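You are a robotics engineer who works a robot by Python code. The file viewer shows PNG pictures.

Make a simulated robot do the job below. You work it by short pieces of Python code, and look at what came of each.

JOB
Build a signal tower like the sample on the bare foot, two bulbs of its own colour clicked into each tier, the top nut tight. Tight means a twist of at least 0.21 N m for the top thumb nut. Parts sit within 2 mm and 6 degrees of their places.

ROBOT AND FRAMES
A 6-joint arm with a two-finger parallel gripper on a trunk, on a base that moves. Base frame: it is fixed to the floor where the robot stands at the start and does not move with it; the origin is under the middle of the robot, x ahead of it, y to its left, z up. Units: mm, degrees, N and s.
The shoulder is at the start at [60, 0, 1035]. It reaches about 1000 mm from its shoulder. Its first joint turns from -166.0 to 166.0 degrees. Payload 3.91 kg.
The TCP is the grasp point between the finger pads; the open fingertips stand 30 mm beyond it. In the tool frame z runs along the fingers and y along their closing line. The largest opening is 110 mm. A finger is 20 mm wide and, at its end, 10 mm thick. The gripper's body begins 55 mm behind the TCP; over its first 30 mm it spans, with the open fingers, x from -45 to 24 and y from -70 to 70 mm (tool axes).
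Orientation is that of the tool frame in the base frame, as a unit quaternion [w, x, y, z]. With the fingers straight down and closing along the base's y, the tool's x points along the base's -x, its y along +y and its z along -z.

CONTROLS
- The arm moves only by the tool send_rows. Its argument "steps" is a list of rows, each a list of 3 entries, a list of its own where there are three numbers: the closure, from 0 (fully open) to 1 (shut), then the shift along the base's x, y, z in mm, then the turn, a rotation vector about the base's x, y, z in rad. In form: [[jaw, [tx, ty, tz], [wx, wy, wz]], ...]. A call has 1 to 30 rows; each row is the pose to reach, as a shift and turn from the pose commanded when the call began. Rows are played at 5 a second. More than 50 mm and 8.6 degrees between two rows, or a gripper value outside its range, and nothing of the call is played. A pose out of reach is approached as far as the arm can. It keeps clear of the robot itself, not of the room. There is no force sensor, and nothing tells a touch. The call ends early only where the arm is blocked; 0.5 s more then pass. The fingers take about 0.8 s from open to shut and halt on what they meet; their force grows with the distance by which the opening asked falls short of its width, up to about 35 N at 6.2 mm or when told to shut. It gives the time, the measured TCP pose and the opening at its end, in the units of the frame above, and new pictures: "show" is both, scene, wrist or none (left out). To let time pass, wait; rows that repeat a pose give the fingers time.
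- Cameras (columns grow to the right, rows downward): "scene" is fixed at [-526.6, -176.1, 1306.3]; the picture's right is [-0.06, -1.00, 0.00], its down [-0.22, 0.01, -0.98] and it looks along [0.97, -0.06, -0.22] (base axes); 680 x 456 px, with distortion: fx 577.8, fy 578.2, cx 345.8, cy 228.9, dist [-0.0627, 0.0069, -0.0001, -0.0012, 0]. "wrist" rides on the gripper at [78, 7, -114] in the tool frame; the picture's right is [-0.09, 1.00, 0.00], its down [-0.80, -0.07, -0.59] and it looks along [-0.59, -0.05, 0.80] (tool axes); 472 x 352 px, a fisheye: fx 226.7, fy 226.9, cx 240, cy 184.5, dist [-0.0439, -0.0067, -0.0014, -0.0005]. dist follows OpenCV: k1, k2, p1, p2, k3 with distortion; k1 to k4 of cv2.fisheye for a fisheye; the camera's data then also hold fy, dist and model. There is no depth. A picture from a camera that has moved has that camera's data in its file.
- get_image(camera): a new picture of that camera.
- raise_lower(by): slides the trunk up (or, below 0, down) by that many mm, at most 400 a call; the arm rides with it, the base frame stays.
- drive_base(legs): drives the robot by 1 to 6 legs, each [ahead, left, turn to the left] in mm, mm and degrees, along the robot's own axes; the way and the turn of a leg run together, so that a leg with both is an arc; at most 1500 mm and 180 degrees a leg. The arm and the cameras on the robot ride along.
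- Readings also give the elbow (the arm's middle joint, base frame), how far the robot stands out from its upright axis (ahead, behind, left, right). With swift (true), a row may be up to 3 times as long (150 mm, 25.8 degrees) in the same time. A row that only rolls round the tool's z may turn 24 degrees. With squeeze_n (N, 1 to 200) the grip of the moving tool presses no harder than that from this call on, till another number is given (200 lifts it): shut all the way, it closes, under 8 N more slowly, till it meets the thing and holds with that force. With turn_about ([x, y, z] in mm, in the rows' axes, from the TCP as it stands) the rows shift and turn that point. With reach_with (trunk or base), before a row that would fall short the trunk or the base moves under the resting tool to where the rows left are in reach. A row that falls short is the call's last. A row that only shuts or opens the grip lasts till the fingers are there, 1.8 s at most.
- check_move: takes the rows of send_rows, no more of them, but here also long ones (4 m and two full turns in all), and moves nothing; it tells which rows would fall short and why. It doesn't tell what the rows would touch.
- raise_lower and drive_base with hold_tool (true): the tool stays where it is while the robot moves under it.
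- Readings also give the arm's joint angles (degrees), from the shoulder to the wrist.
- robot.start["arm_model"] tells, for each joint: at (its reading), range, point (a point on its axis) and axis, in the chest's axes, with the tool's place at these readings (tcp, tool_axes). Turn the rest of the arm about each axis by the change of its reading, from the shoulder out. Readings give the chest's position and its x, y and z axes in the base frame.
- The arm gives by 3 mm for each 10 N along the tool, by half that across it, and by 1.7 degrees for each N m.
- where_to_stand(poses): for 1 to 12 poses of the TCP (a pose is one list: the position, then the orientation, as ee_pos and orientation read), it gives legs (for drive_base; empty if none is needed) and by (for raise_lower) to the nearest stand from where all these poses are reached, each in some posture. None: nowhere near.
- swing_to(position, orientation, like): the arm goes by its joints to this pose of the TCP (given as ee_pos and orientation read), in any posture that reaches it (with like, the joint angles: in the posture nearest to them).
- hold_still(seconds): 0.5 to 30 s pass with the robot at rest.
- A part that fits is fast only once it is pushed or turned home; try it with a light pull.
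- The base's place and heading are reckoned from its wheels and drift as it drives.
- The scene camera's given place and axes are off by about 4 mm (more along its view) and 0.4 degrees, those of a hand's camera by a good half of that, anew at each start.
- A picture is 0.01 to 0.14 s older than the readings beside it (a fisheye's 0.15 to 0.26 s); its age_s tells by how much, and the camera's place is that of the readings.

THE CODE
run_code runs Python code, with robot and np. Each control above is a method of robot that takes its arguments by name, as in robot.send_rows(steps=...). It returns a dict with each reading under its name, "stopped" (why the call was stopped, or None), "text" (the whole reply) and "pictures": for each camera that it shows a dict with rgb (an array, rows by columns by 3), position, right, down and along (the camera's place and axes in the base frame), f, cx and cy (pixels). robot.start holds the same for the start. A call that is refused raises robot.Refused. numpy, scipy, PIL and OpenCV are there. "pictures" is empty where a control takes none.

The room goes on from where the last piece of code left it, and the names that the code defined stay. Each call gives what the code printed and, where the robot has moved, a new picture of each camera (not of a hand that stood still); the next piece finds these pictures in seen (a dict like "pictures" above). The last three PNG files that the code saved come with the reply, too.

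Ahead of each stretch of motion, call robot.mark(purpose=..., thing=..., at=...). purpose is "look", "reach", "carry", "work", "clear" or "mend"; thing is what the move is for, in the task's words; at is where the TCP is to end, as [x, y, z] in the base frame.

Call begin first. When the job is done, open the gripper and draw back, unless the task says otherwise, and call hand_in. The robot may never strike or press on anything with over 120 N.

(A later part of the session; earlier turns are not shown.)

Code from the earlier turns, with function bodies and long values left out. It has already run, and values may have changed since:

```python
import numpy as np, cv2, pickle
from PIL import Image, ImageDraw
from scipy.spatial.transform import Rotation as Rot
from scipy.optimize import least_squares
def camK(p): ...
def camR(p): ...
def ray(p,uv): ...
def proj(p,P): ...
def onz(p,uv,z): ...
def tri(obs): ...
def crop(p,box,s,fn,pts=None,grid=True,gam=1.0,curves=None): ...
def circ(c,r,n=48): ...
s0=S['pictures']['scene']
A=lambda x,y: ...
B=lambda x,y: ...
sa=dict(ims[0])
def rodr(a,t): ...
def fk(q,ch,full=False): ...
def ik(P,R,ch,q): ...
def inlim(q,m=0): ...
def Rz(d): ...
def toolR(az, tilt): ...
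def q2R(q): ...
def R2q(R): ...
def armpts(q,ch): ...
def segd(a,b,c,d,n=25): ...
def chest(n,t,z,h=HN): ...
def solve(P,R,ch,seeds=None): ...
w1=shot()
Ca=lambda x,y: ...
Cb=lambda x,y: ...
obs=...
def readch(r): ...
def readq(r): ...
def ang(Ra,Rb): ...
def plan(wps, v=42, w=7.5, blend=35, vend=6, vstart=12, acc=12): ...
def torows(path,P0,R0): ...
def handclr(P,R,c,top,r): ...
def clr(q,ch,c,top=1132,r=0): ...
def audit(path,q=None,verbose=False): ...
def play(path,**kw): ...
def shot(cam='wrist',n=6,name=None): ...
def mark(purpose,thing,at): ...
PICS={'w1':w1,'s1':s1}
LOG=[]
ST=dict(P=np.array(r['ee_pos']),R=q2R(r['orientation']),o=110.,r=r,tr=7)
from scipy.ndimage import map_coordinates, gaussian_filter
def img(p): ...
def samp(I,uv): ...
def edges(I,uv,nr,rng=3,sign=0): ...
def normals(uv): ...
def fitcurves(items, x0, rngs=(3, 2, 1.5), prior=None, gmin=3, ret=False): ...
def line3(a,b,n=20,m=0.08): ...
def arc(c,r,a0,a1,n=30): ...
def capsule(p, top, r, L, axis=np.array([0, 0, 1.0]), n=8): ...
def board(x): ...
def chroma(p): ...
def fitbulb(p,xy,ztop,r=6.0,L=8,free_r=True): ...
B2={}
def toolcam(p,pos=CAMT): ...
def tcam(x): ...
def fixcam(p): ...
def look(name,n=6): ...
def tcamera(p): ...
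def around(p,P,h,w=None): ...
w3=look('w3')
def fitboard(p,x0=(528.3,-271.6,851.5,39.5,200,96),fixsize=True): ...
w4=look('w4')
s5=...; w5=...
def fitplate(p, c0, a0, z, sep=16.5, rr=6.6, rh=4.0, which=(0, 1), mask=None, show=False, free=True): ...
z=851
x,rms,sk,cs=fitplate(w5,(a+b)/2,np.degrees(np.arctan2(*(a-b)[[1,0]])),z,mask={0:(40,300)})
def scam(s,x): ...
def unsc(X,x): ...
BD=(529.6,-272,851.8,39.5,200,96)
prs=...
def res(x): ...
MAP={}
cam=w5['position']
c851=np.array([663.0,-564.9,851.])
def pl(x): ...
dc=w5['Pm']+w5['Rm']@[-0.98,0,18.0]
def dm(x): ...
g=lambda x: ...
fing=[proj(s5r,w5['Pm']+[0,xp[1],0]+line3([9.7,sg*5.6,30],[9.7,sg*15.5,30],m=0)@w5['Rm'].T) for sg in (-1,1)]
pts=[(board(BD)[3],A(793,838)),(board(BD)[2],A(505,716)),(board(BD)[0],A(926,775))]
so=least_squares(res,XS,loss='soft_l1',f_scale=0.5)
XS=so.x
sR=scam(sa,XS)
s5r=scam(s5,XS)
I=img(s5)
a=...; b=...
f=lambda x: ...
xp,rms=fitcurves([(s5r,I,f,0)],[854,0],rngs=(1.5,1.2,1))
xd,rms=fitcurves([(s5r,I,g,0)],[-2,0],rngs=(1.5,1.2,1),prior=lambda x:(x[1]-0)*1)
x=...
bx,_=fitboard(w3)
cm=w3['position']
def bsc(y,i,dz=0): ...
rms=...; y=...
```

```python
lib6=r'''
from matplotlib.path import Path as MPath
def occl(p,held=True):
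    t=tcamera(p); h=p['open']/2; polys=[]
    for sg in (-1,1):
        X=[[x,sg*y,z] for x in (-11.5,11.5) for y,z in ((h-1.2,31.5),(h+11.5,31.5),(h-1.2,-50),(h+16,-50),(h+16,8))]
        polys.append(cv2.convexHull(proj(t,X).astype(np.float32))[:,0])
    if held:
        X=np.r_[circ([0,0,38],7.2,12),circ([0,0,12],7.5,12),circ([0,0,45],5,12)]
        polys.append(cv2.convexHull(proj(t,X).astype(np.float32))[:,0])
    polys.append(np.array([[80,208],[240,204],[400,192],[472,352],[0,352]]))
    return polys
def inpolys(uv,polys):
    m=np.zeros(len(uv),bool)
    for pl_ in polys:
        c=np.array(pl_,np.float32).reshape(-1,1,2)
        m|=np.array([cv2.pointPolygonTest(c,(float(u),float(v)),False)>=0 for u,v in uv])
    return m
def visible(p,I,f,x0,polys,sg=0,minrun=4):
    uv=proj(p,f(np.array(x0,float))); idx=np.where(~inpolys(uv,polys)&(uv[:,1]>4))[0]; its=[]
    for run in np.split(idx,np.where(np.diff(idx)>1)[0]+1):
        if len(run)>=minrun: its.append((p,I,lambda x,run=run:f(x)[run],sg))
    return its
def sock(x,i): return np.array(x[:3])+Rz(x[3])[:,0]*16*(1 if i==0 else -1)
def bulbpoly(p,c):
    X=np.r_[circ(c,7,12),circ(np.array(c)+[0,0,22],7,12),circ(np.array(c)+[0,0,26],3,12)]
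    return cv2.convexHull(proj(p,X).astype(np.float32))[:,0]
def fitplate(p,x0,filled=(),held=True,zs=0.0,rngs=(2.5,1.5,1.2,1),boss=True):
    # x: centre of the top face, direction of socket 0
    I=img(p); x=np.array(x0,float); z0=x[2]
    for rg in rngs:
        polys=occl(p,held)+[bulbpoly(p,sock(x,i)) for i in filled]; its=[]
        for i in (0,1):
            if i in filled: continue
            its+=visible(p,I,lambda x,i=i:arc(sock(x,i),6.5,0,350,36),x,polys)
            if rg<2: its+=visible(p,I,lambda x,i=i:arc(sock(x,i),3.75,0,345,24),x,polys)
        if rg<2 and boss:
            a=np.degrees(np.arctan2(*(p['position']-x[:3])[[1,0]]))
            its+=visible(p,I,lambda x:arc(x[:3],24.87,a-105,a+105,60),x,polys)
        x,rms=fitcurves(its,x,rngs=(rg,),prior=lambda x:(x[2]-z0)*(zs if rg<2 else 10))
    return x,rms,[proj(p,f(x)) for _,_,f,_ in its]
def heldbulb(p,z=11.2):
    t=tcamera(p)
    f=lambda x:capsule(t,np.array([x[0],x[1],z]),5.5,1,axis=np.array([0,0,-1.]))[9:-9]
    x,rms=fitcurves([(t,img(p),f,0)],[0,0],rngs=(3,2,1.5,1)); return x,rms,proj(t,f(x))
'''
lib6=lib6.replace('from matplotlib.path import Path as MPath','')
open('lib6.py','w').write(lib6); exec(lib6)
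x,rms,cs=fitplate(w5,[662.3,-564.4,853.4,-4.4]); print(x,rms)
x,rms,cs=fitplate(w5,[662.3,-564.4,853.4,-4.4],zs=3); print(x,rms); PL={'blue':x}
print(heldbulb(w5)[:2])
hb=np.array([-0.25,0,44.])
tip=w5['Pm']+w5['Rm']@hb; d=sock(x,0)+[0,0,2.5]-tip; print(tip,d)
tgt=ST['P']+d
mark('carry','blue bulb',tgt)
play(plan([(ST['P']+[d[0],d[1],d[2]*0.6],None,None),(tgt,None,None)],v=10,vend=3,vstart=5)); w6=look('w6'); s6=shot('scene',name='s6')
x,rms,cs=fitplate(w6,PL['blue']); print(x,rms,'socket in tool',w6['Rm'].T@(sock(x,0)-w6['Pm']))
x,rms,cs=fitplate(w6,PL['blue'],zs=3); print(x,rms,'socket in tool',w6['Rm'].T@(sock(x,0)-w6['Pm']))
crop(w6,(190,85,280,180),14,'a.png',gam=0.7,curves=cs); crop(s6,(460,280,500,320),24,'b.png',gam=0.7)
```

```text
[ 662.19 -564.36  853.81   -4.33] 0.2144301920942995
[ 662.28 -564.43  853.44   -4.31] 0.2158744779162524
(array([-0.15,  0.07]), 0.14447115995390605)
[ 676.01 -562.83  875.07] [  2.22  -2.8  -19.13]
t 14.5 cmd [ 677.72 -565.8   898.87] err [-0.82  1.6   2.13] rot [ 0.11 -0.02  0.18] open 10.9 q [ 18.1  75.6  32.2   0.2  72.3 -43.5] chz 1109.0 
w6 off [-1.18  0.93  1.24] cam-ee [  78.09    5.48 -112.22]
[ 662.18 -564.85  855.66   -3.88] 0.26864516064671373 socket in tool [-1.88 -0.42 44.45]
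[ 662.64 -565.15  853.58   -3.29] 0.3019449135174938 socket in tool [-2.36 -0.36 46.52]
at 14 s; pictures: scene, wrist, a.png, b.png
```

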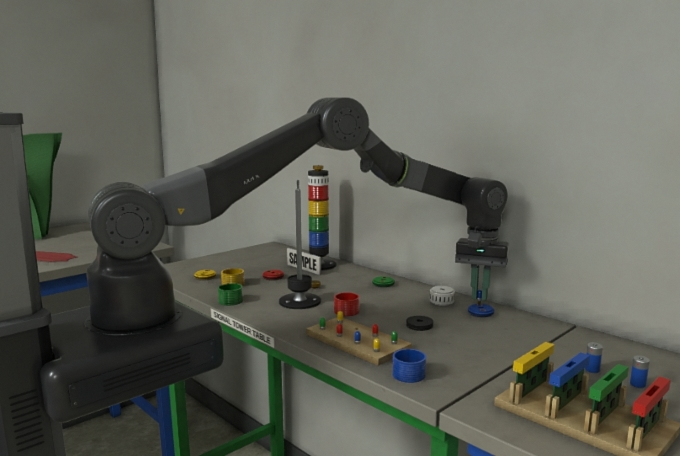

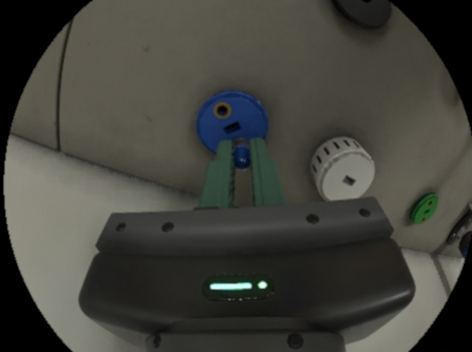

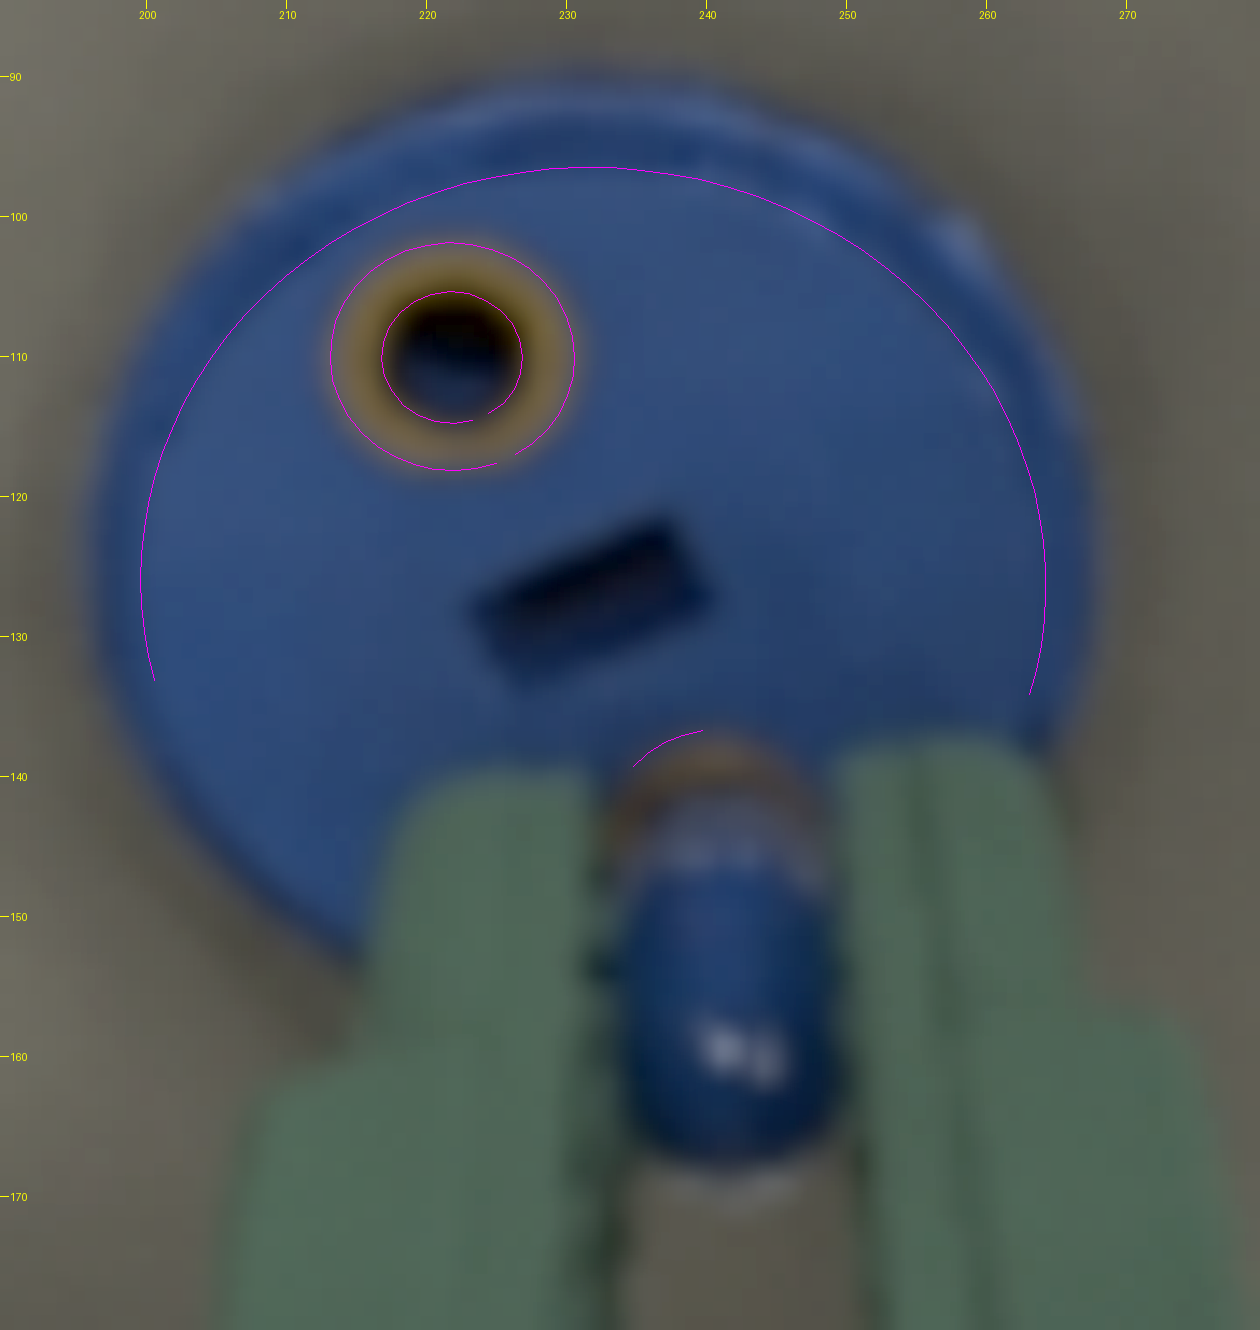

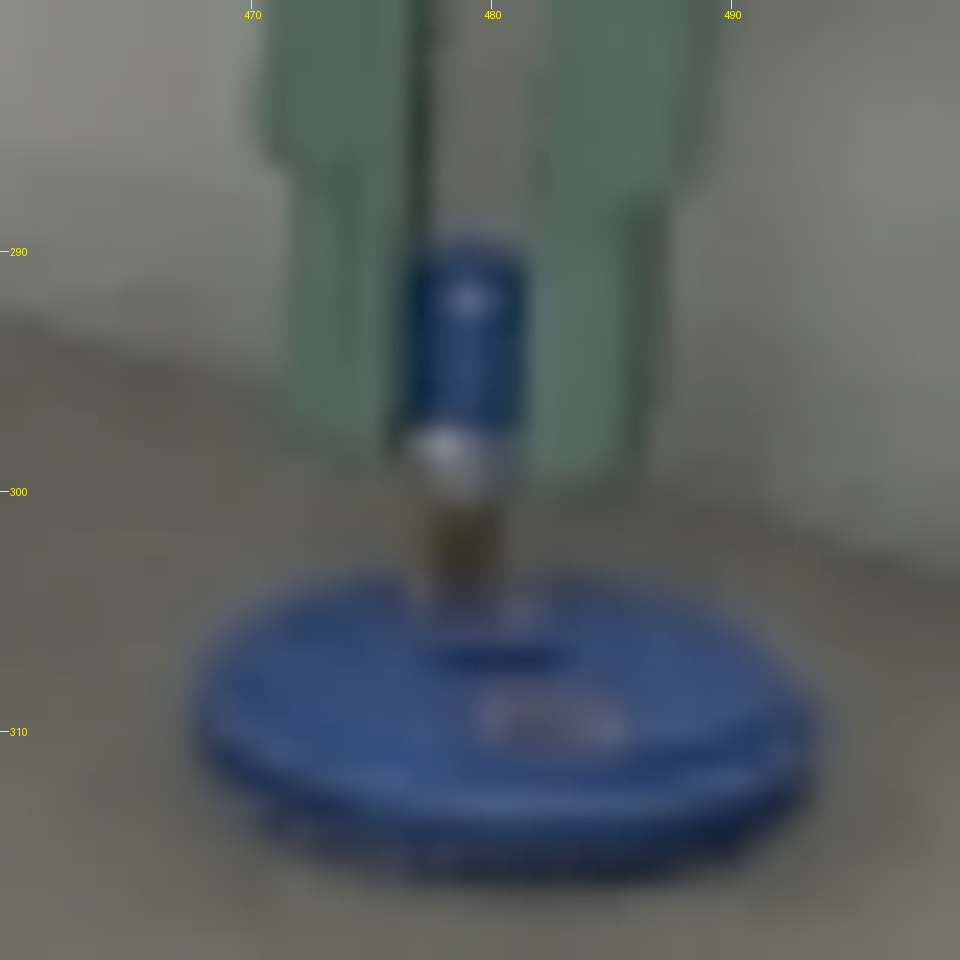

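```python
def slotedge(x,k,hl=6.6,hw=3.2,n=10):
    R_=Rz(x[3]); a=R_[:,1]*hl; b=R_[:,0]*hw; c=np.array(x[:3]); C=[c-a-b,c+a-b,c+a+b,c-a+b]
    return line3(C[k],C[(k+1)%4],n=n if k%2==0 else 5,m=0.2)
for p,x in ((w5,PL['blue']),(w6,np.array([662.6,-565.3,853.4,-4.3]))):
    its=[(p,img(p),lambda y,k=k:slotedge([y[0],y[1],853.4,y[2]],k,y[3],y[4]),0) for k in range(4)]
    print('slot',fitcurves(its,[x[0],x[1],x[3],6.6,3.2],rngs=(1.5,1.2,1)))
    a=155
    y,rms=fitcurves([(p,img(p),lambda y:arc([x[0],x[1],y[0]],y[1],a-100,a+100,60),0)],[848,28],rngs=(1.5,1.2,1)); print('flange',y,rms)
    y,rms=fitcurves([(p,img(p),lambda y,j=j:arc([y[0],y[1],853.4],y[2+j],0,350,40),0) for j in (0,1)],[*sock(x,1)[:2],6.5,3.75],rngs=(1.5,1.2,1)); print('near socket',y,rms)
    far=np.r_[y[:2],853.4]+Rz(-4.35)[:,0]*32; print('far in tool',p['Rm'].T@(far-p['Pm']))
print(heldbulb(w6)[:2])
```

```text
slot (array([ 662.22, -564.46,   -3.71,    6.13,    3.08]), 0.10256947841170025)
flange [848.11  28.22] 0.3267039551176495
near socket [ 646.32 -563.28    6.5     3.77] 0.14861449267464893
far in tool [-3.48 -1.74 65.66]
slot (array([ 662.86, -565.39,   -5.07,    6.24,    3.25]), 0.08570127032629068)
flange [849.43  28.42] 0.2186453006863753
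near socket [ 646.74 -564.27    6.57    3.9 ] 0.11697945007831811
far in tool [-2.66 -0.92 46.71]
(array([-0.13,  0.05]), 0.22230484238120096)
at 14 s; pictures: none, as the robot has not moved
```

```python
lib7=r'''
def slotedge(x,k,hl=6.2,hw=3.15,n=10):
    R_=Rz(x[3]); a=R_[:,1]*hl; b=R_[:,0]*hw; c=np.array(x[:3]); C=[c-a-b,c+a-b,c+a+b,c-a+b]
    return line3(C[k],C[(k+1)%4],n=n if k%2==0 else 5,m=0.2)
def fitplate(p,x0,filled=(),held=True,zs=0.0,asg=0.0,rngs=(3,2,1.5,1.2,1),boss=True):
    I=img(p); x=np.array(x0,float); z0=x[2]; a0=x[3]
    for rg in rngs:
        polys=occl(p,held)+[bulbpoly(p,sock(x,i)) for i in filled]; its=[]
        for i in (0,1):
            if i in filled: continue
            its+=visible(p,chroma(p),lambda x,i=i:arc(sock(x,i),6.52,0,350,36),x,polys) if rg>=2 and p.get('col')!='yellow' and p.get('col')!='red' else visible(p,I,lambda x,i=i:arc(sock(x,i),6.52,0,350,36),x,polys) if rg<2 else []
            if rg<2 or p.get('col') in ('yellow','red'): its+=visible(p,I,lambda x,i=i:arc(sock(x,i),3.82,0,345,24),x,polys)
        for k in range(4): its+=visible(p,I,lambda x,k=k:slotedge(x,k),x,polys)
        if rg<2 and boss:
            a=np.degrees(np.arctan2(*(p['position']-x[:3])[[1,0]]))
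            its+=visible(p,I,lambda x:arc(x[:3],24.9,a-105,a+105,40),x,polys)
        x,rms=fitcurves(its,x,rngs=(rg,),prior=lambda x:np.r_[(x[2]-z0)*(zs if rg<2 else 10),(x[3]-a0)*asg])
    return x,rms,[proj(p,f(x)) for _,_,f,_ in its]
def intool(p,X): return p['Rm'].T@(np.array(X)-p['Pm'])
'''
open('lib7.py','w').write(lib7); exec(lib7)
tgt=ST['P']+ST['R']@[-2.0,-0.6,0]
mark('carry','blue bulb',tgt)
play([(tgt,ST['R'],0)]); w7=look('w7')
for p in (w5,w6,w7):
  for zs,asg in ((0,0),(3,2)):
    x,rms,cs=fitplate(p,PL['blue']+[0.3,-0.7,0,0],zs=zs,asg=asg); print(x,round(rms,2),'socket in tool',intool(p,sock(x,0)))
crop(w7,(190,85,280,180),14,'a.png',gam=0.7,curves=cs)
```

```text
t 14.9 cmd [ 679.28 -567.19  898.87] err [1.22 2.19 2.33] rot [ 0.11 -0.02  0.18] open 10.9 q [ 18.   75.9  31.4   0.1  72.7 -43.4] chz 1109.0 
w7 off [0.1  1.66 1.91] cam-ee [  79.58    5.1  -113.16]
[ 662.27 -564.45  853.48   -4.34] 0.2 socket in tool [-3.46 -1.69 65.58]
[ 662.28 -564.46  853.44   -4.32] 0.2 socket in tool [-3.47 -1.69 65.62]
[ 662.26 -564.97  855.2    -3.98] 0.21 socket in tool [-2.02 -0.53 44.9 ]
[ 662.66 -565.36  853.62   -4.19] 0.25 socket in tool [-2.56 -0.77 46.48]
[ 664.81 -565.24  856.31   -4.11] 0.23 socket in tool [-1.63 -0.3  44.47]
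[ 665.21 -565.56  854.79   -4.15] 0.43 socket in tool [-2.13 -0.43 45.98]
at 15 s; pictures: scene, wrist, a.png
```

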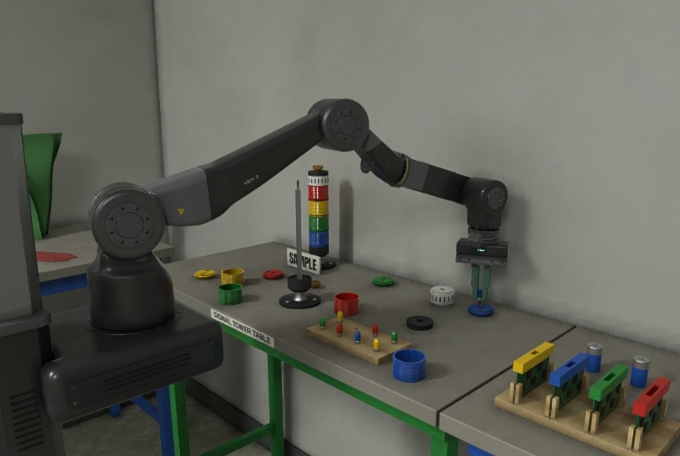

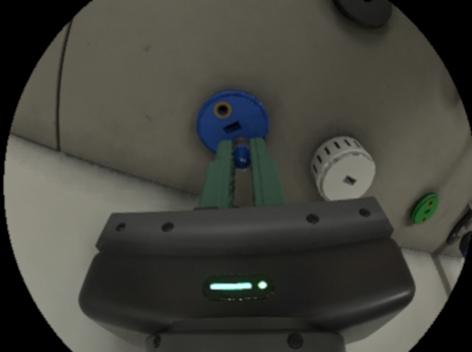

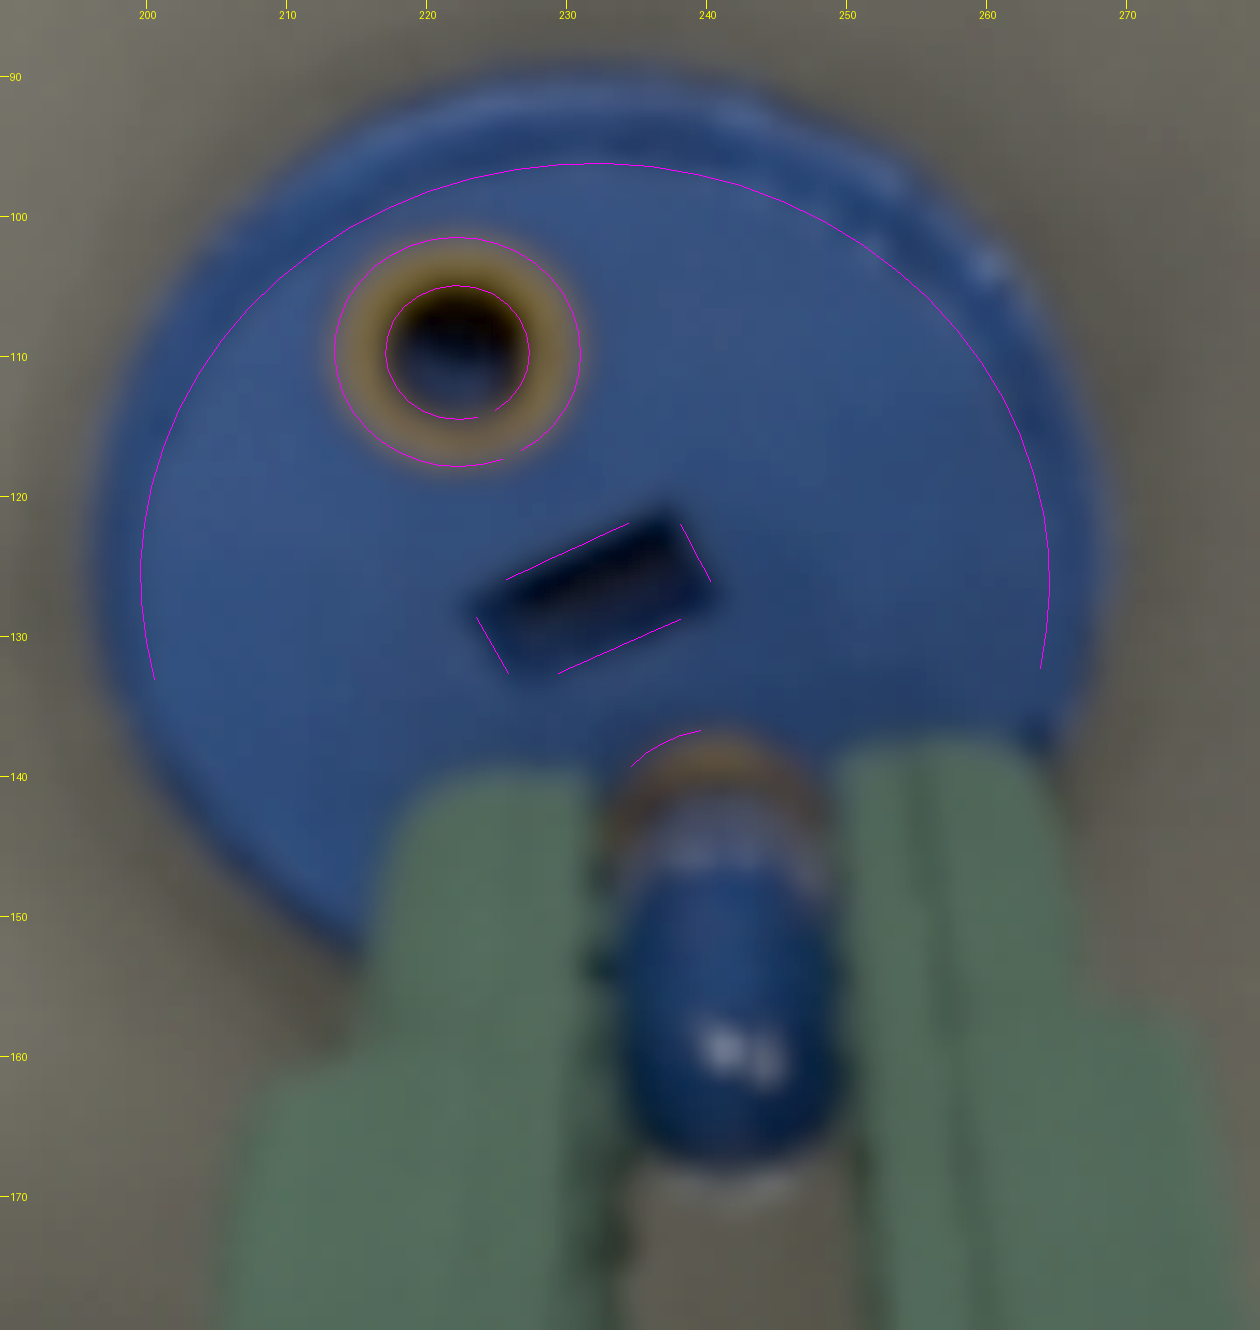

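```python
def flow(pa,pb,uv,h=14):
    Ia=img(pa).mean(2);Ib=img(pb).mean(2)
    g=np.stack(np.meshgrid(np.arange(-h,h+1),np.arange(-h,h+1)),-1).reshape(-1,2)+np.array(uv,float)
    a=samp(Ia,g); a=(a-a.mean())/a.std()
    def rs(d):
        b=samp(Ib,g+d); return (b-b.mean())/b.std()-a
    return least_squares(rs,[0.01,0.01],diff_step=None,x_scale=1,jac='3-point').x
for nm,uv,z in (('buzzer',(343,172),871),('cap',(362,14),851),('plate',(225,115),853.4),('seam',(60,140),840)):
    d=flow(w6,w7,uv); print(nm,d,onz(w6,np.array(uv)+d,z)-onz(w6,uv,z))
s7=shot('scene',name='s7')
print('scene plate',flow(s5,s6,(481,313),5),flow(s5,s7,(481,313),5),flow(s5,s7,(470,310),4),flow(s5,s7,(491,311),4))
print('scene hand',flow(s6,s7,(480,255),12))
a=crop(s5,(462,280,498,320),14,None,gam=0.7);b=crop(s6,(462,280,498,320),14,None,gam=0.7);c=crop(s7,(462,280,498,320),14,None,gam=0.7)
Image.fromarray(np.hstack([a,b,c])).save('a.png')
```

```text
buzzer [ 0.64 -0.18] [0.12 0.6  0.  ]
cap [ 0.7  -0.36] [-0.17  0.87  0.  ]
plate [ 0.31 -0.5 ] [-0.22  0.41  0.  ]
seam [-0.15 -0.16] [-0.29 -0.05  0.  ]
scene plate [ 0. -0.] [ 0.   -0.01] [0.1  0.07] [-0.06  0.01]
scene hand [ 0.56 -0.24]
at 15 s; pictures: a.png
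```

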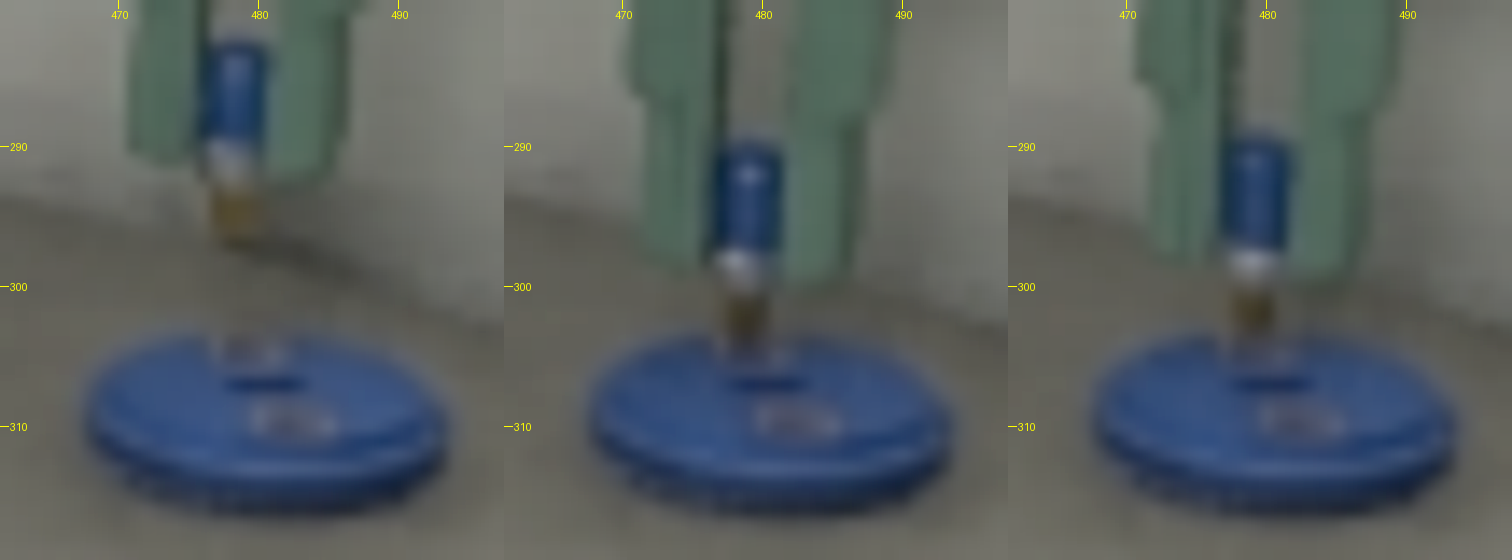

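```python
print(w5['age_s'],w6['age_s'],w7['age_s'],s7['age_s'])
wq=shot(); print('again',flow(w7,wq,(225,115)),wq['age_s'])
r=robot.hold_still(seconds=0.5); ST['r']=r; print(r['text'])
w8=look('w8'); print('after wait',flow(w7,w8,(225,115)),flow(w7,w8,(343,172)),w8['age_s'])
for zs,asg in ((0,0),(3,2)):
    x,rms,cs=fitplate(w8,PL['blue']+[0.3,-0.7,0,0],zs=zs,asg=asg); print(x,round(rms,2),'socket in tool',intool(w8,sock(x,0)))
```

```text
0.216 0.248 0.231 0.04
again [ 0. -0.] 0.231
t: 15.4
ee_pos: [680.3, -564.9, 901.1]
orientation: [0.0, 0.215, 0.977, 0.001]
opening: 10.9
joint angles: [18.0, 75.9, 0.0, 31.4, 0.2, 72.7, -43.4]
elbow: [618.2, -234.1, 1262.5]
trunk travel left (down, up): [-525.0, 15.0]
robot x, y, heading: [425.3, 190.4, -50.4]
stands out: [808.0, 280.0, 280.0, 350.0]
chest position: [428.1, 183.6, 1109.0]
chest axes: [[0.6412, -0.7674, -0.0021], [0.7674, 0.6412, 0.001], [0.0006, -0.0023, 1.0]]
w8 off [-0.14  1.8   1.81] cam-ee [  79.69    5.14 -113.17]
after wait [ 0.14 -2.42] [ 0.85 -1.88] 0.241
[ 662.99 -563.96  856.21   -4.18] 0.23 socket in tool [ 0.28  0.05 44.48]
[ 663.36 -564.32  854.69   -4.29] 0.41 socket in tool [-0.22 -0.14 45.99]
at 15 s; pictures: scene, wrist
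```

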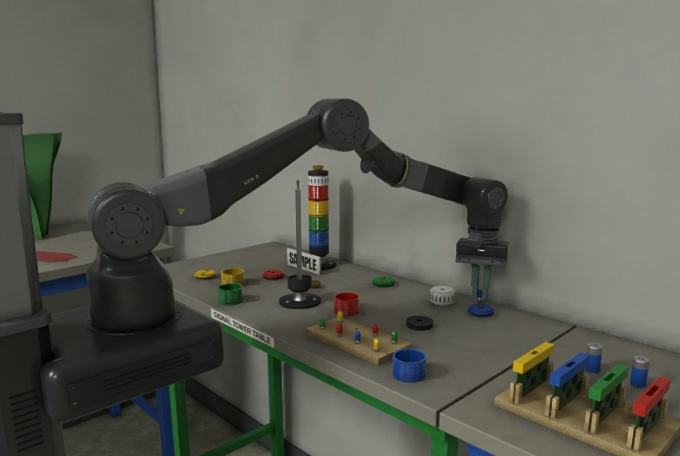

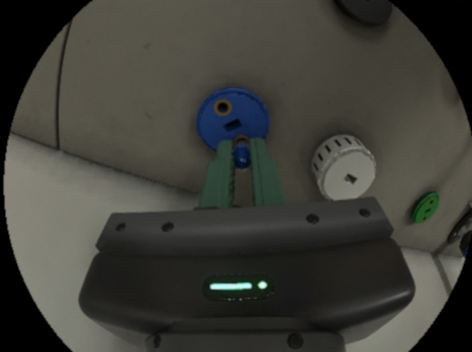

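```python
def look(name,n=6,wait=True):
    if wait: ST['r']=robot.hold_still(seconds=0.5)
    p=fixcam(shot(name=name,n=n)); print(name,'off',p['off'])
    return p
def down(ds,**kw):
    P0=ST['P'].copy(); return play([(P0-[0,0,d],ST['R'],ST['o']) for d in ds],**kw)
PL['blue']=np.array([663.0,-564.0,856.2,-4.2])
mark('work','blue bulb',ST['P']-[0,0,11])
down([2,4,6]); w9=look('w9')
x,rms,cs=fitplate(w9,PL['blue'],asg=0.5); print(x,round(rms,2),'socket in tool',intool(w9,sock(x,0)),heldbulb(w9)[:2])
s9=shot('scene',name='s9')
crop(w9,(190,85,280,180),10,'a.png',gam=0.7,curves=cs); crop(s9,(460,280,500,320),20,'b.png',gam=0.7)
```

```text
t 16.2 cmd [ 679.28 -567.19  892.87] err [-1.28  0.49  4.13] rot [ 0.09 -0.14  0.18] open 10.9 q [ 18.1  76.4  31.1   0.2  72.4 -43.5] chz 1109.1 
w9 off [-1.61  0.    4.4 ]
[ 662.51 -564.89  856.56   -3.86] 0.22 socket in tool [-0.24  1.34 40.72] (array([-0.09, -0.01]), 0.2532767450790235)
at 17 s; pictures: scene, wrist, a.png, b.png
```

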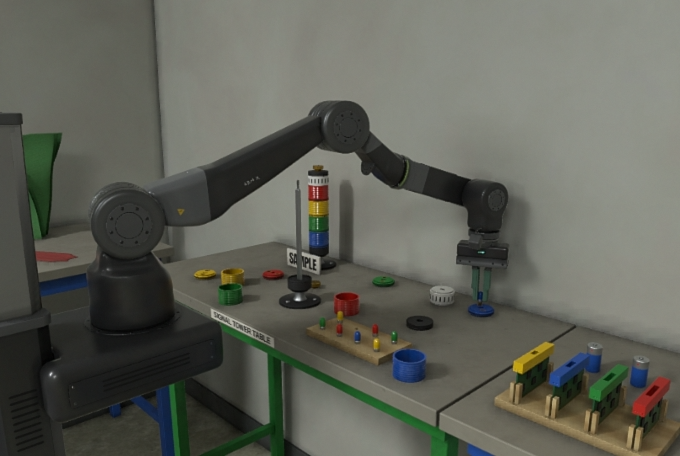

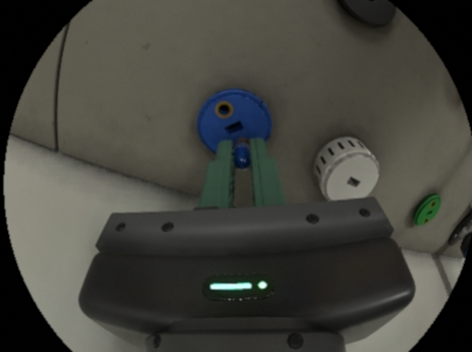

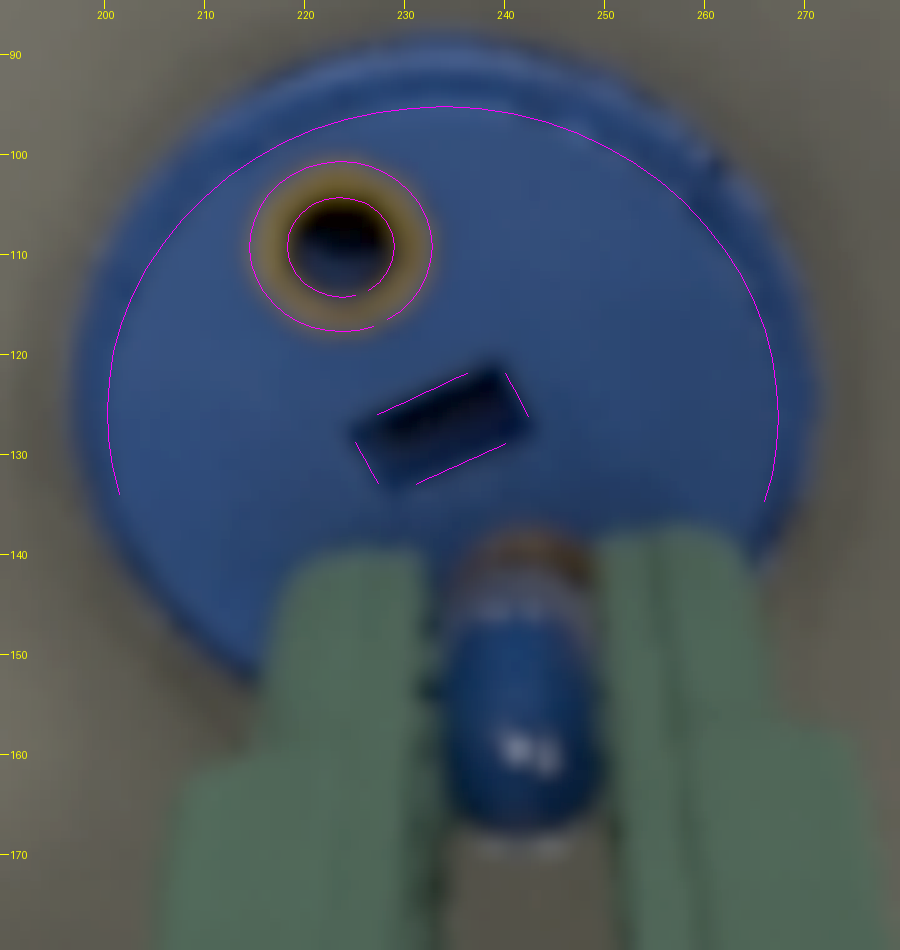

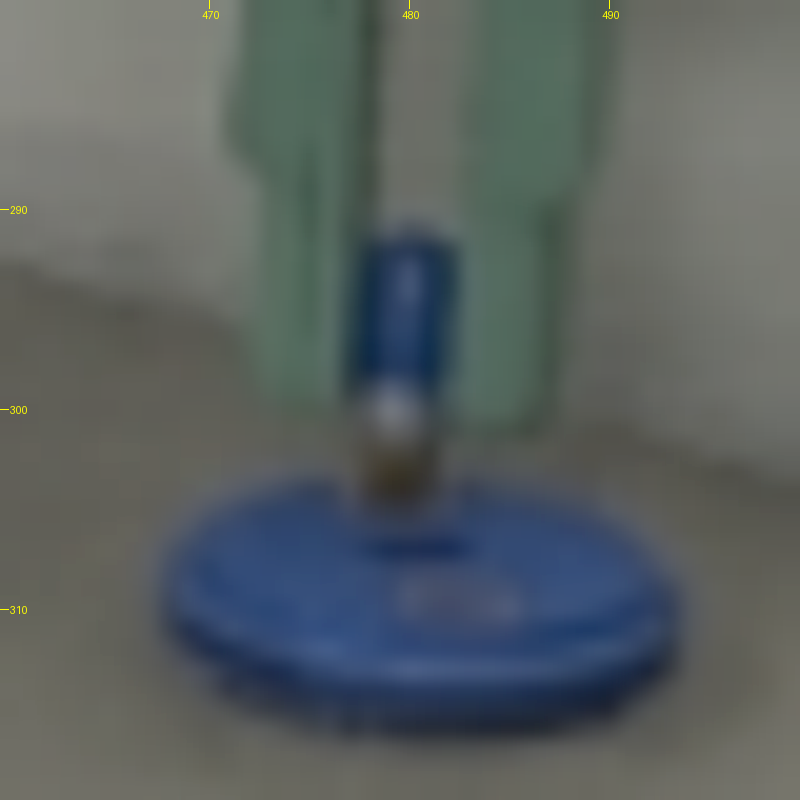

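```python
t=tcamera(w9)
for nm,X in dict(glassbot=[5.5,0,27],collar33=[5.5,0,33],collar36=[5.5,0,36],c5=[5,0,33],tip45=[3.5,0,45.3],tip43=[3.5,0,43],ring=[6.5,0,44]).items(): print(nm,proj(t,X)[0])
ims=[crop(p,(228,126,256,172),13,None,gam=0.55) for p in (w4,w5,w8,w9)]
Image.fromarray(np.hstack(ims)).save('a.png')
print('dv/dz',proj(s5r,w5['Pm']+[0,0,-20])-proj(s5r,w5['Pm']+[0,0,-40]))
def align(pa,pb,pts3,x0=(0,0,0)):
    # shift d of the points (base axes) that makes pb look like pa
    Ia=gaussian_filter(img(pa),(0.5,0.5,0));Ib=gaussian_filter(img(pb),(0.5,0.5,0))
    a=samp(Ia,proj(pa,pts3)); c=pts3.mean(0); U=np.c_[np.ones(len(pts3)),(pts3-c)[:,:2]/20]
    def rs(d):
        b=samp(Ib,proj(pb,pts3+d)); o=[]
        for k in range(3):
            M=np.c_[U*b[:,k:k+1],np.ones(len(b))]; o.append(M@np.linalg.lstsq(M,a[:,k],rcond=None)[0]-a[:,k])
        return np.concatenate(o)
    so=least_squares(rs,np.array(x0,float)+1e-3,jac='3-point',loss='soft_l1',f_scale=3); return so.x,np.sqrt(np.mean(so.fun**2))
g=np.stack(np.meshgrid(np.arange(-30,30,0.8),np.arange(-30,30,0.8)),-1).reshape(-1,2)
G=np.c_[g+[662.3,-564.45],np.full(len(g),853.4)]
G=G[(np.hypot(*g.T)<26)]
for p in (w5,w6,w8,w9): G=G[~inpolys(proj(p,G),occl(p))]
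for nm,p in (('w6',w6),('w8',w8),('w9',w9)): print(nm,align(w5,p,G), p['off']-w5['off'])
```

```text
glassbot [240.78 146.26]
collar33 [240.75 142.55]
collar36 [240.74 140.78]
c5 [240.81 143.16]
tip45 [240.93 137.97]
tip43 [240.94 139.22]
ring [240.59 135.17]
dv/dz [[ 0.47 -8.43]]
w6 (array([-0.41, -0.23,  3.08]), np.float64(3.230321867581047)) [-1.46  0.75  0.17]
w8 (array([0.37, 0.71, 3.7 ]), np.float64(3.133891601561689)) [-0.41  1.62  0.75]
w9 (array([-0.48,  0.04,  5.37]), np.float64(3.5800862076045905)) [-1.88 -0.17  3.34]
at 17 s; pictures: a.png
```

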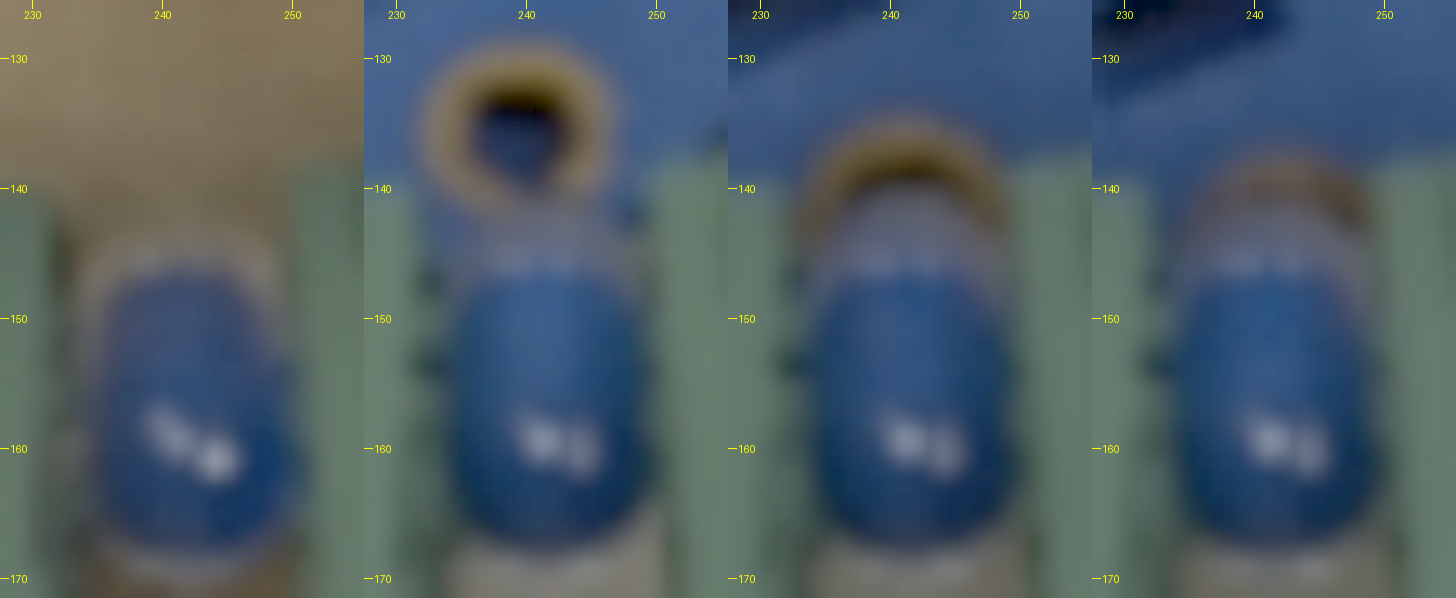

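```python
K=1.02
src=lib7.replace('6.52','6.52*K').replace('3.82','3.82*K').replace('24.9,','24.9*K,').replace('hl=6.2,hw=3.15','hl=6.2*K,hw=3.15*K')+"\ndef sock(x,i): return np.array(x[:3])+Rz(x[3])[:,0]*16*K*(1 if i==0 else -1)\n"
open('lib7.py','w').write(src); exec(src)
print('plate in scene',flow(s5,s9,(481,313),5),flow(s5,s9,(470,310),4),flow(s5,s9,(491,311),4))
for p in (w6,w8,w9):
    x,rms,cs=fitplate(p,[663.8,-565,853,-4.2],asg=1); print(x,round(rms,2),'socket in tool',intool(p,sock(x,0)))
P0=ST['P'].copy(); tgt=P0+[0,0,4]+ST['R']@[-1.1,0.2,0]
mark('mend','blue bulb',tgt)
play([(P0+[0,0,3.5],ST['R'],0),(tgt,ST['R'],0)]); w10=look('w10')
x,rms,cs=fitplate(w10,[663.8,-565,853,-4.2],asg=1); print(x,round(rms,2),'socket in tool',intool(w10,sock(x,0)),heldbulb(w10)[:2])
ims=[crop(p,(228,126,256,172),13,None,gam=0.55) for p in (w8,w9,w10)]
Image.fromarray(np.hstack(ims)).save('a.png')
```

```text
plate in scene [ 0.13 -0.01] [0.24 0.13] [-0.04  0.03]
[ 663.33 -565.73  852.02   -4.06] 0.21 socket in tool [-3.61 -0.69 48.09]
[ 664.02 -564.68  853.03   -4.2 ] 0.23 socket in tool [-1.26 -0.07 47.65]
[ 663.54 -565.6   853.48   -3.95] 0.22 socket in tool [-1.78  1.22 43.79]
t 17.2 cmd [ 680.37 -567.47  896.87] err [-1.57  0.17 -0.07] rot [ 0.11 -0.02  0.18] open 10.9 q [ 18.1  76.4  30.9   0.2  72.7 -43.5] chz 1109.0 
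w10 off [-2.21 -0.57  0.36]
[ 664.02 -566.06  852.65   -3.89] 0.24 socket in tool [-1.59  1.57 44.59] (array([-0.1 ,  0.08]), 0.1740422033663812)
at 18 s; pictures: scene, wrist, a.png
```

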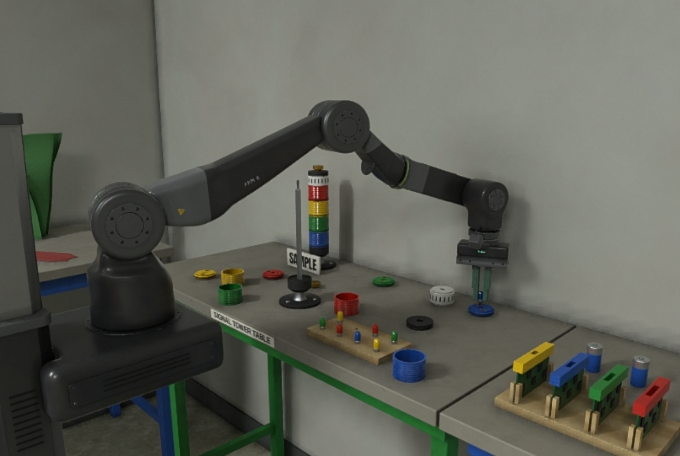

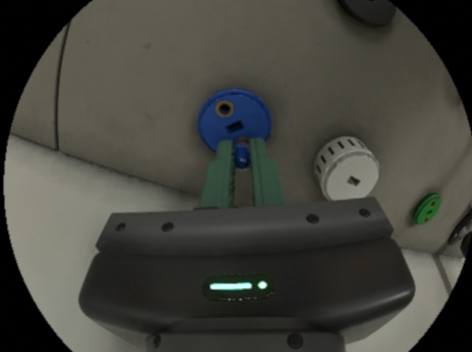

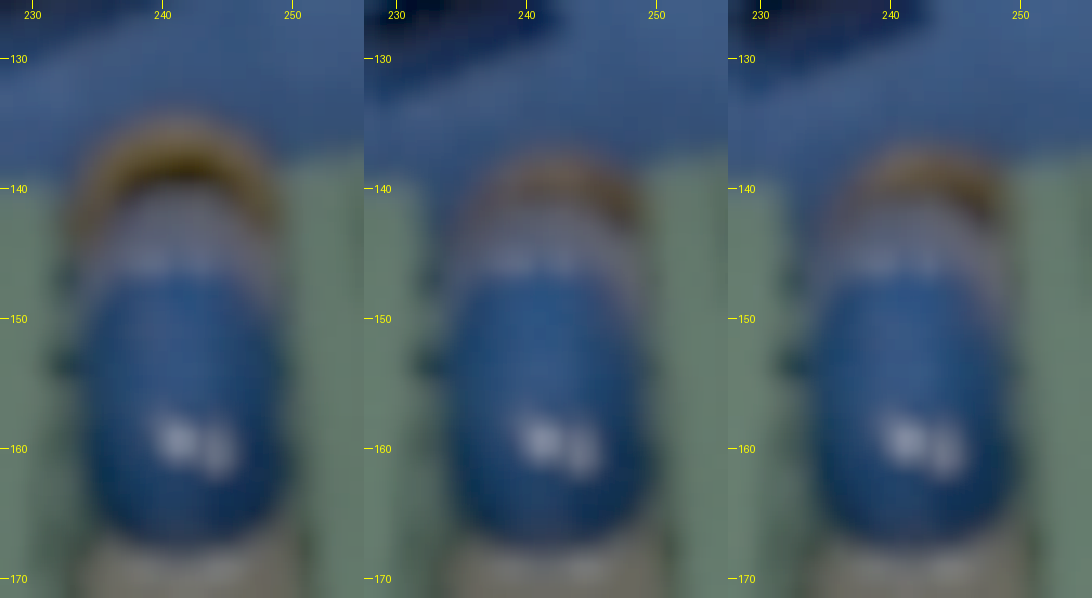

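```python
def rel(p,i=0,x0=None,**kw):
    x,rms,cs=fitplate(p,x0,**kw); s=intool(p,sock(x,i)); print('plate',x,round(rms,2),'socket in tool',s); return x,s,cs
P0=ST['P'].copy(); tgt=P0+[0,0,2.5]+ST['R']@[-1.3,1.5,0]
mark('mend','blue bulb',tgt)
play([(P0+[0,0,2]+ST['R']@[-0.6,0.7,0],ST['R'],0),(tgt,ST['R'],0)]); w11=look('w11')
x,s,cs=rel(w11,0,[663.8,-565,853,-4.2],asg=1)
for l in LOG[-6:]:
    d=l[2]; print(l[0],d['ee_pos'],d['joint angles'],d['chest position'],d['chest axes'][0][:2],d['robot x, y, heading'])
```

```text
t 18.4 cmd [ 682.18 -566.66  899.37] err [-0.08  0.16  1.53] rot [ 0.11 -0.02  0.18] open 10.9 q [ 17.9  76.   31.1   0.1  72.8 -43.2] chz 1109.1 
w11 off [-0.41 -0.45  1.47]
plate [ 664.5  -566.13  853.82   -4.36] 0.24 socket in tool [ 0.79 -0.78 47.02]
[ 675.5 -563.   918. ] [676.9, -562.6, 919.7] [18.1, 73.8, 0.0, 33.1, 0.2, 73.2, -43.5] [428.1, 183.6, 1109.0] [0.6412, -0.7674] [425.3, 190.4, -50.4]
[ 677.72 -565.8   898.87] [676.9, -564.2, 901.0] [18.1, 75.6, 0.0, 32.2, 0.2, 72.3, -43.5] [428.1, 183.6, 1109.0] [0.6412, -0.7674] [425.3, 190.4, -50.4]
[ 679.28 -567.19  898.87] [680.5, -565.0, 901.2] [18.0, 75.9, 0.0, 31.4, 0.1, 72.7, -43.4] [428.1, 183.5, 1109.0] [0.6412, -0.7674] [425.3, 190.4, -50.4]
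[ 679.28 -567.19  892.87] [678.0, -566.7, 897.0] [18.1, 76.4, 0.0, 31.1, 0.2, 72.4, -43.5] [428.0, 184.1, 1109.1] [0.6413, -0.7673] [425.3, 190.4, -50.4]
[ 680.37 -567.47  896.87] [678.8, -567.3, 896.8] [18.1, 76.4, 0.0, 30.9, 0.2, 72.7, -43.5] [428.1, 183.6, 1109.0] [0.6412, -0.7674] [425.3, 190.4, -50.4]
[ 682.18 -566.66  899.37] [682.1, -566.5, 900.9] [17.9, 76.0, 0.0, 31.1, 0.1, 72.8, -43.2] [428.1, 183.7, 1109.1] [0.6412, -0.7674] [425.3, 190.4, -50.4]
at 19 s; pictures: scene, wrist
```

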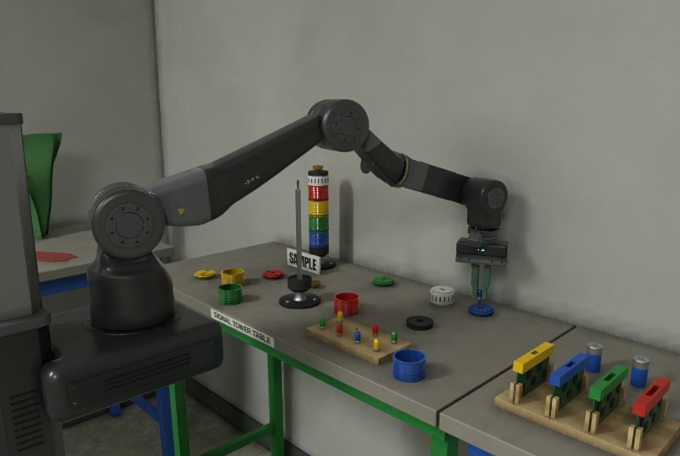

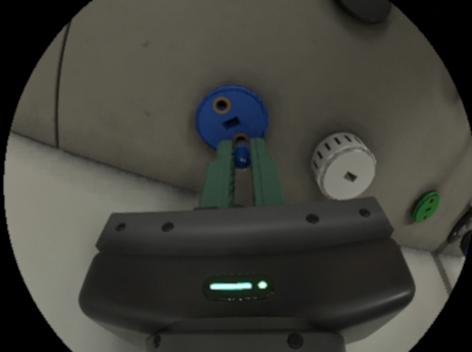

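```python
P0=ST['P'].copy(); tgt=P0+[0,0,-2.5]+ST['R']@[0.3,-0.2,0]
mark('work','blue bulb',tgt)
play([(tgt,ST['R'],0)]); w12=look('w12')
x,s,cs=rel(w12,0,[664.3,-565.8,853,-4.2],asg=1)
g=np.stack(np.meshgrid(np.arange(-24,24,1.),np.arange(-24,24,1.)),-1).reshape(-1,2); g=g[np.hypot(*g.T)<30]
bz=onz(w8,(348,177),871); GB=np.c_[g*1.2+bz[:2],np.full(len(g),871.)]
GB=GB[proj(w12,GB)[:,1]<192]
for nm in ('w9','w10','w11','w12'):
    p=PICS[nm]; a=align(w8,p,G+[1.3,-0.3,0])[0]; b=align(w8,p,GB)[0]; o=p['off']-w8['off']
    print(nm,'hand offset by plate',o-a,'by buzzer',o-b,'by reading',o)
```

```text
t 19.4 cmd [ 681.82 -566.72  896.87] err [-2.42  0.52  0.53] rot [ 0.11 -0.02  0.18] open 10.9 q [ 18.   76.4  30.9   0.2  72.7 -43.3] chz 1109.0 
w12 off [-2.23 -0.53  0.21]
plate [ 663.31 -565.58  853.01   -4.11] 0.23 socket in tool [ 0.2   0.3  44.07]
w9 hand offset by plate [-0.74 -1.06  1.13] by buzzer [-0.56 -0.76  1.35] by reading [-1.47 -1.8   2.59]
w10 hand offset by plate [-1.99 -1.04 -1.52] by buzzer [-1.61 -1.03 -1.83] by reading [-2.06 -2.37 -1.46]
w11 hand offset by plate [-0.95 -0.73 -0.45] by buzzer [-0.73 -0.78 -0.61] by reading [-0.27 -2.25 -0.34]
w12 hand offset by plate [-1.6  -1.26 -0.82] by buzzer [-1.06 -1.47 -1.63] by reading [-2.09 -2.33 -1.6 ]
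at 20 s; pictures: scene, wrist
```

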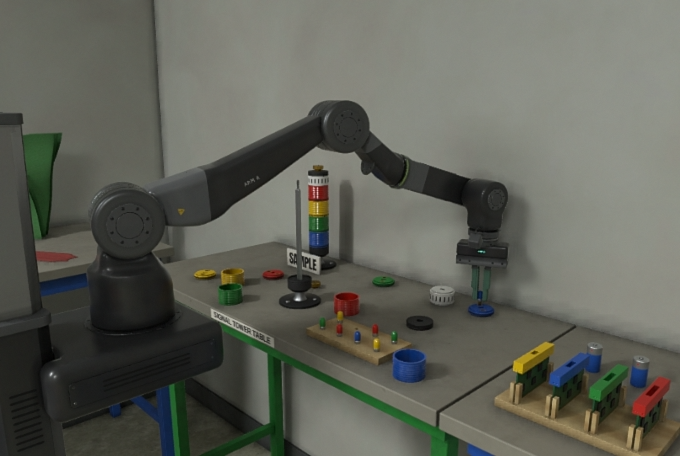

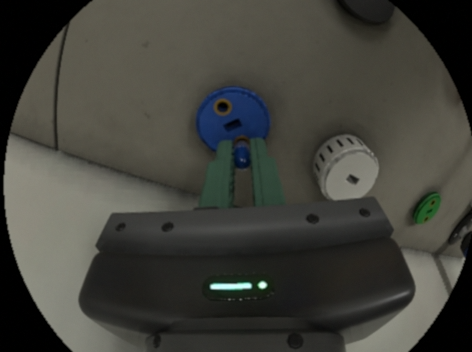

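```python
down([1.5,3,5]); w13=look('w13')
x,s,cs=rel(w13,0,[663.5,-565.6,853,-4.2],asg=0.5); print(heldbulb(w13)[:2])
s13=shot('scene',name='s13')
crop(w13,(190,85,280,180),10,'a.png',gam=0.7,curves=cs); crop(s13,(460,280,500,320),20,'b.png',gam=0.7)
```

```text
t 20.8 cmd [ 681.82 -566.72  891.87] err [-1.22 -0.88  1.83] rot [ 0.11 -0.02  0.18] open 10.9 q [ 17.9  76.7  30.8   0.1  72.5 -43.3] chz 1109.1 
w13 off [-1.7  -1.17  2.38]
plate [ 664.1  -566.4   853.65   -3.98] 0.25 socket in tool [-0.13  0.33 40.6 ]
(array([-0.06,  0.06]), 0.22049264753915082)
at 21 s; pictures: scene, wrist, a.png, b.png
```

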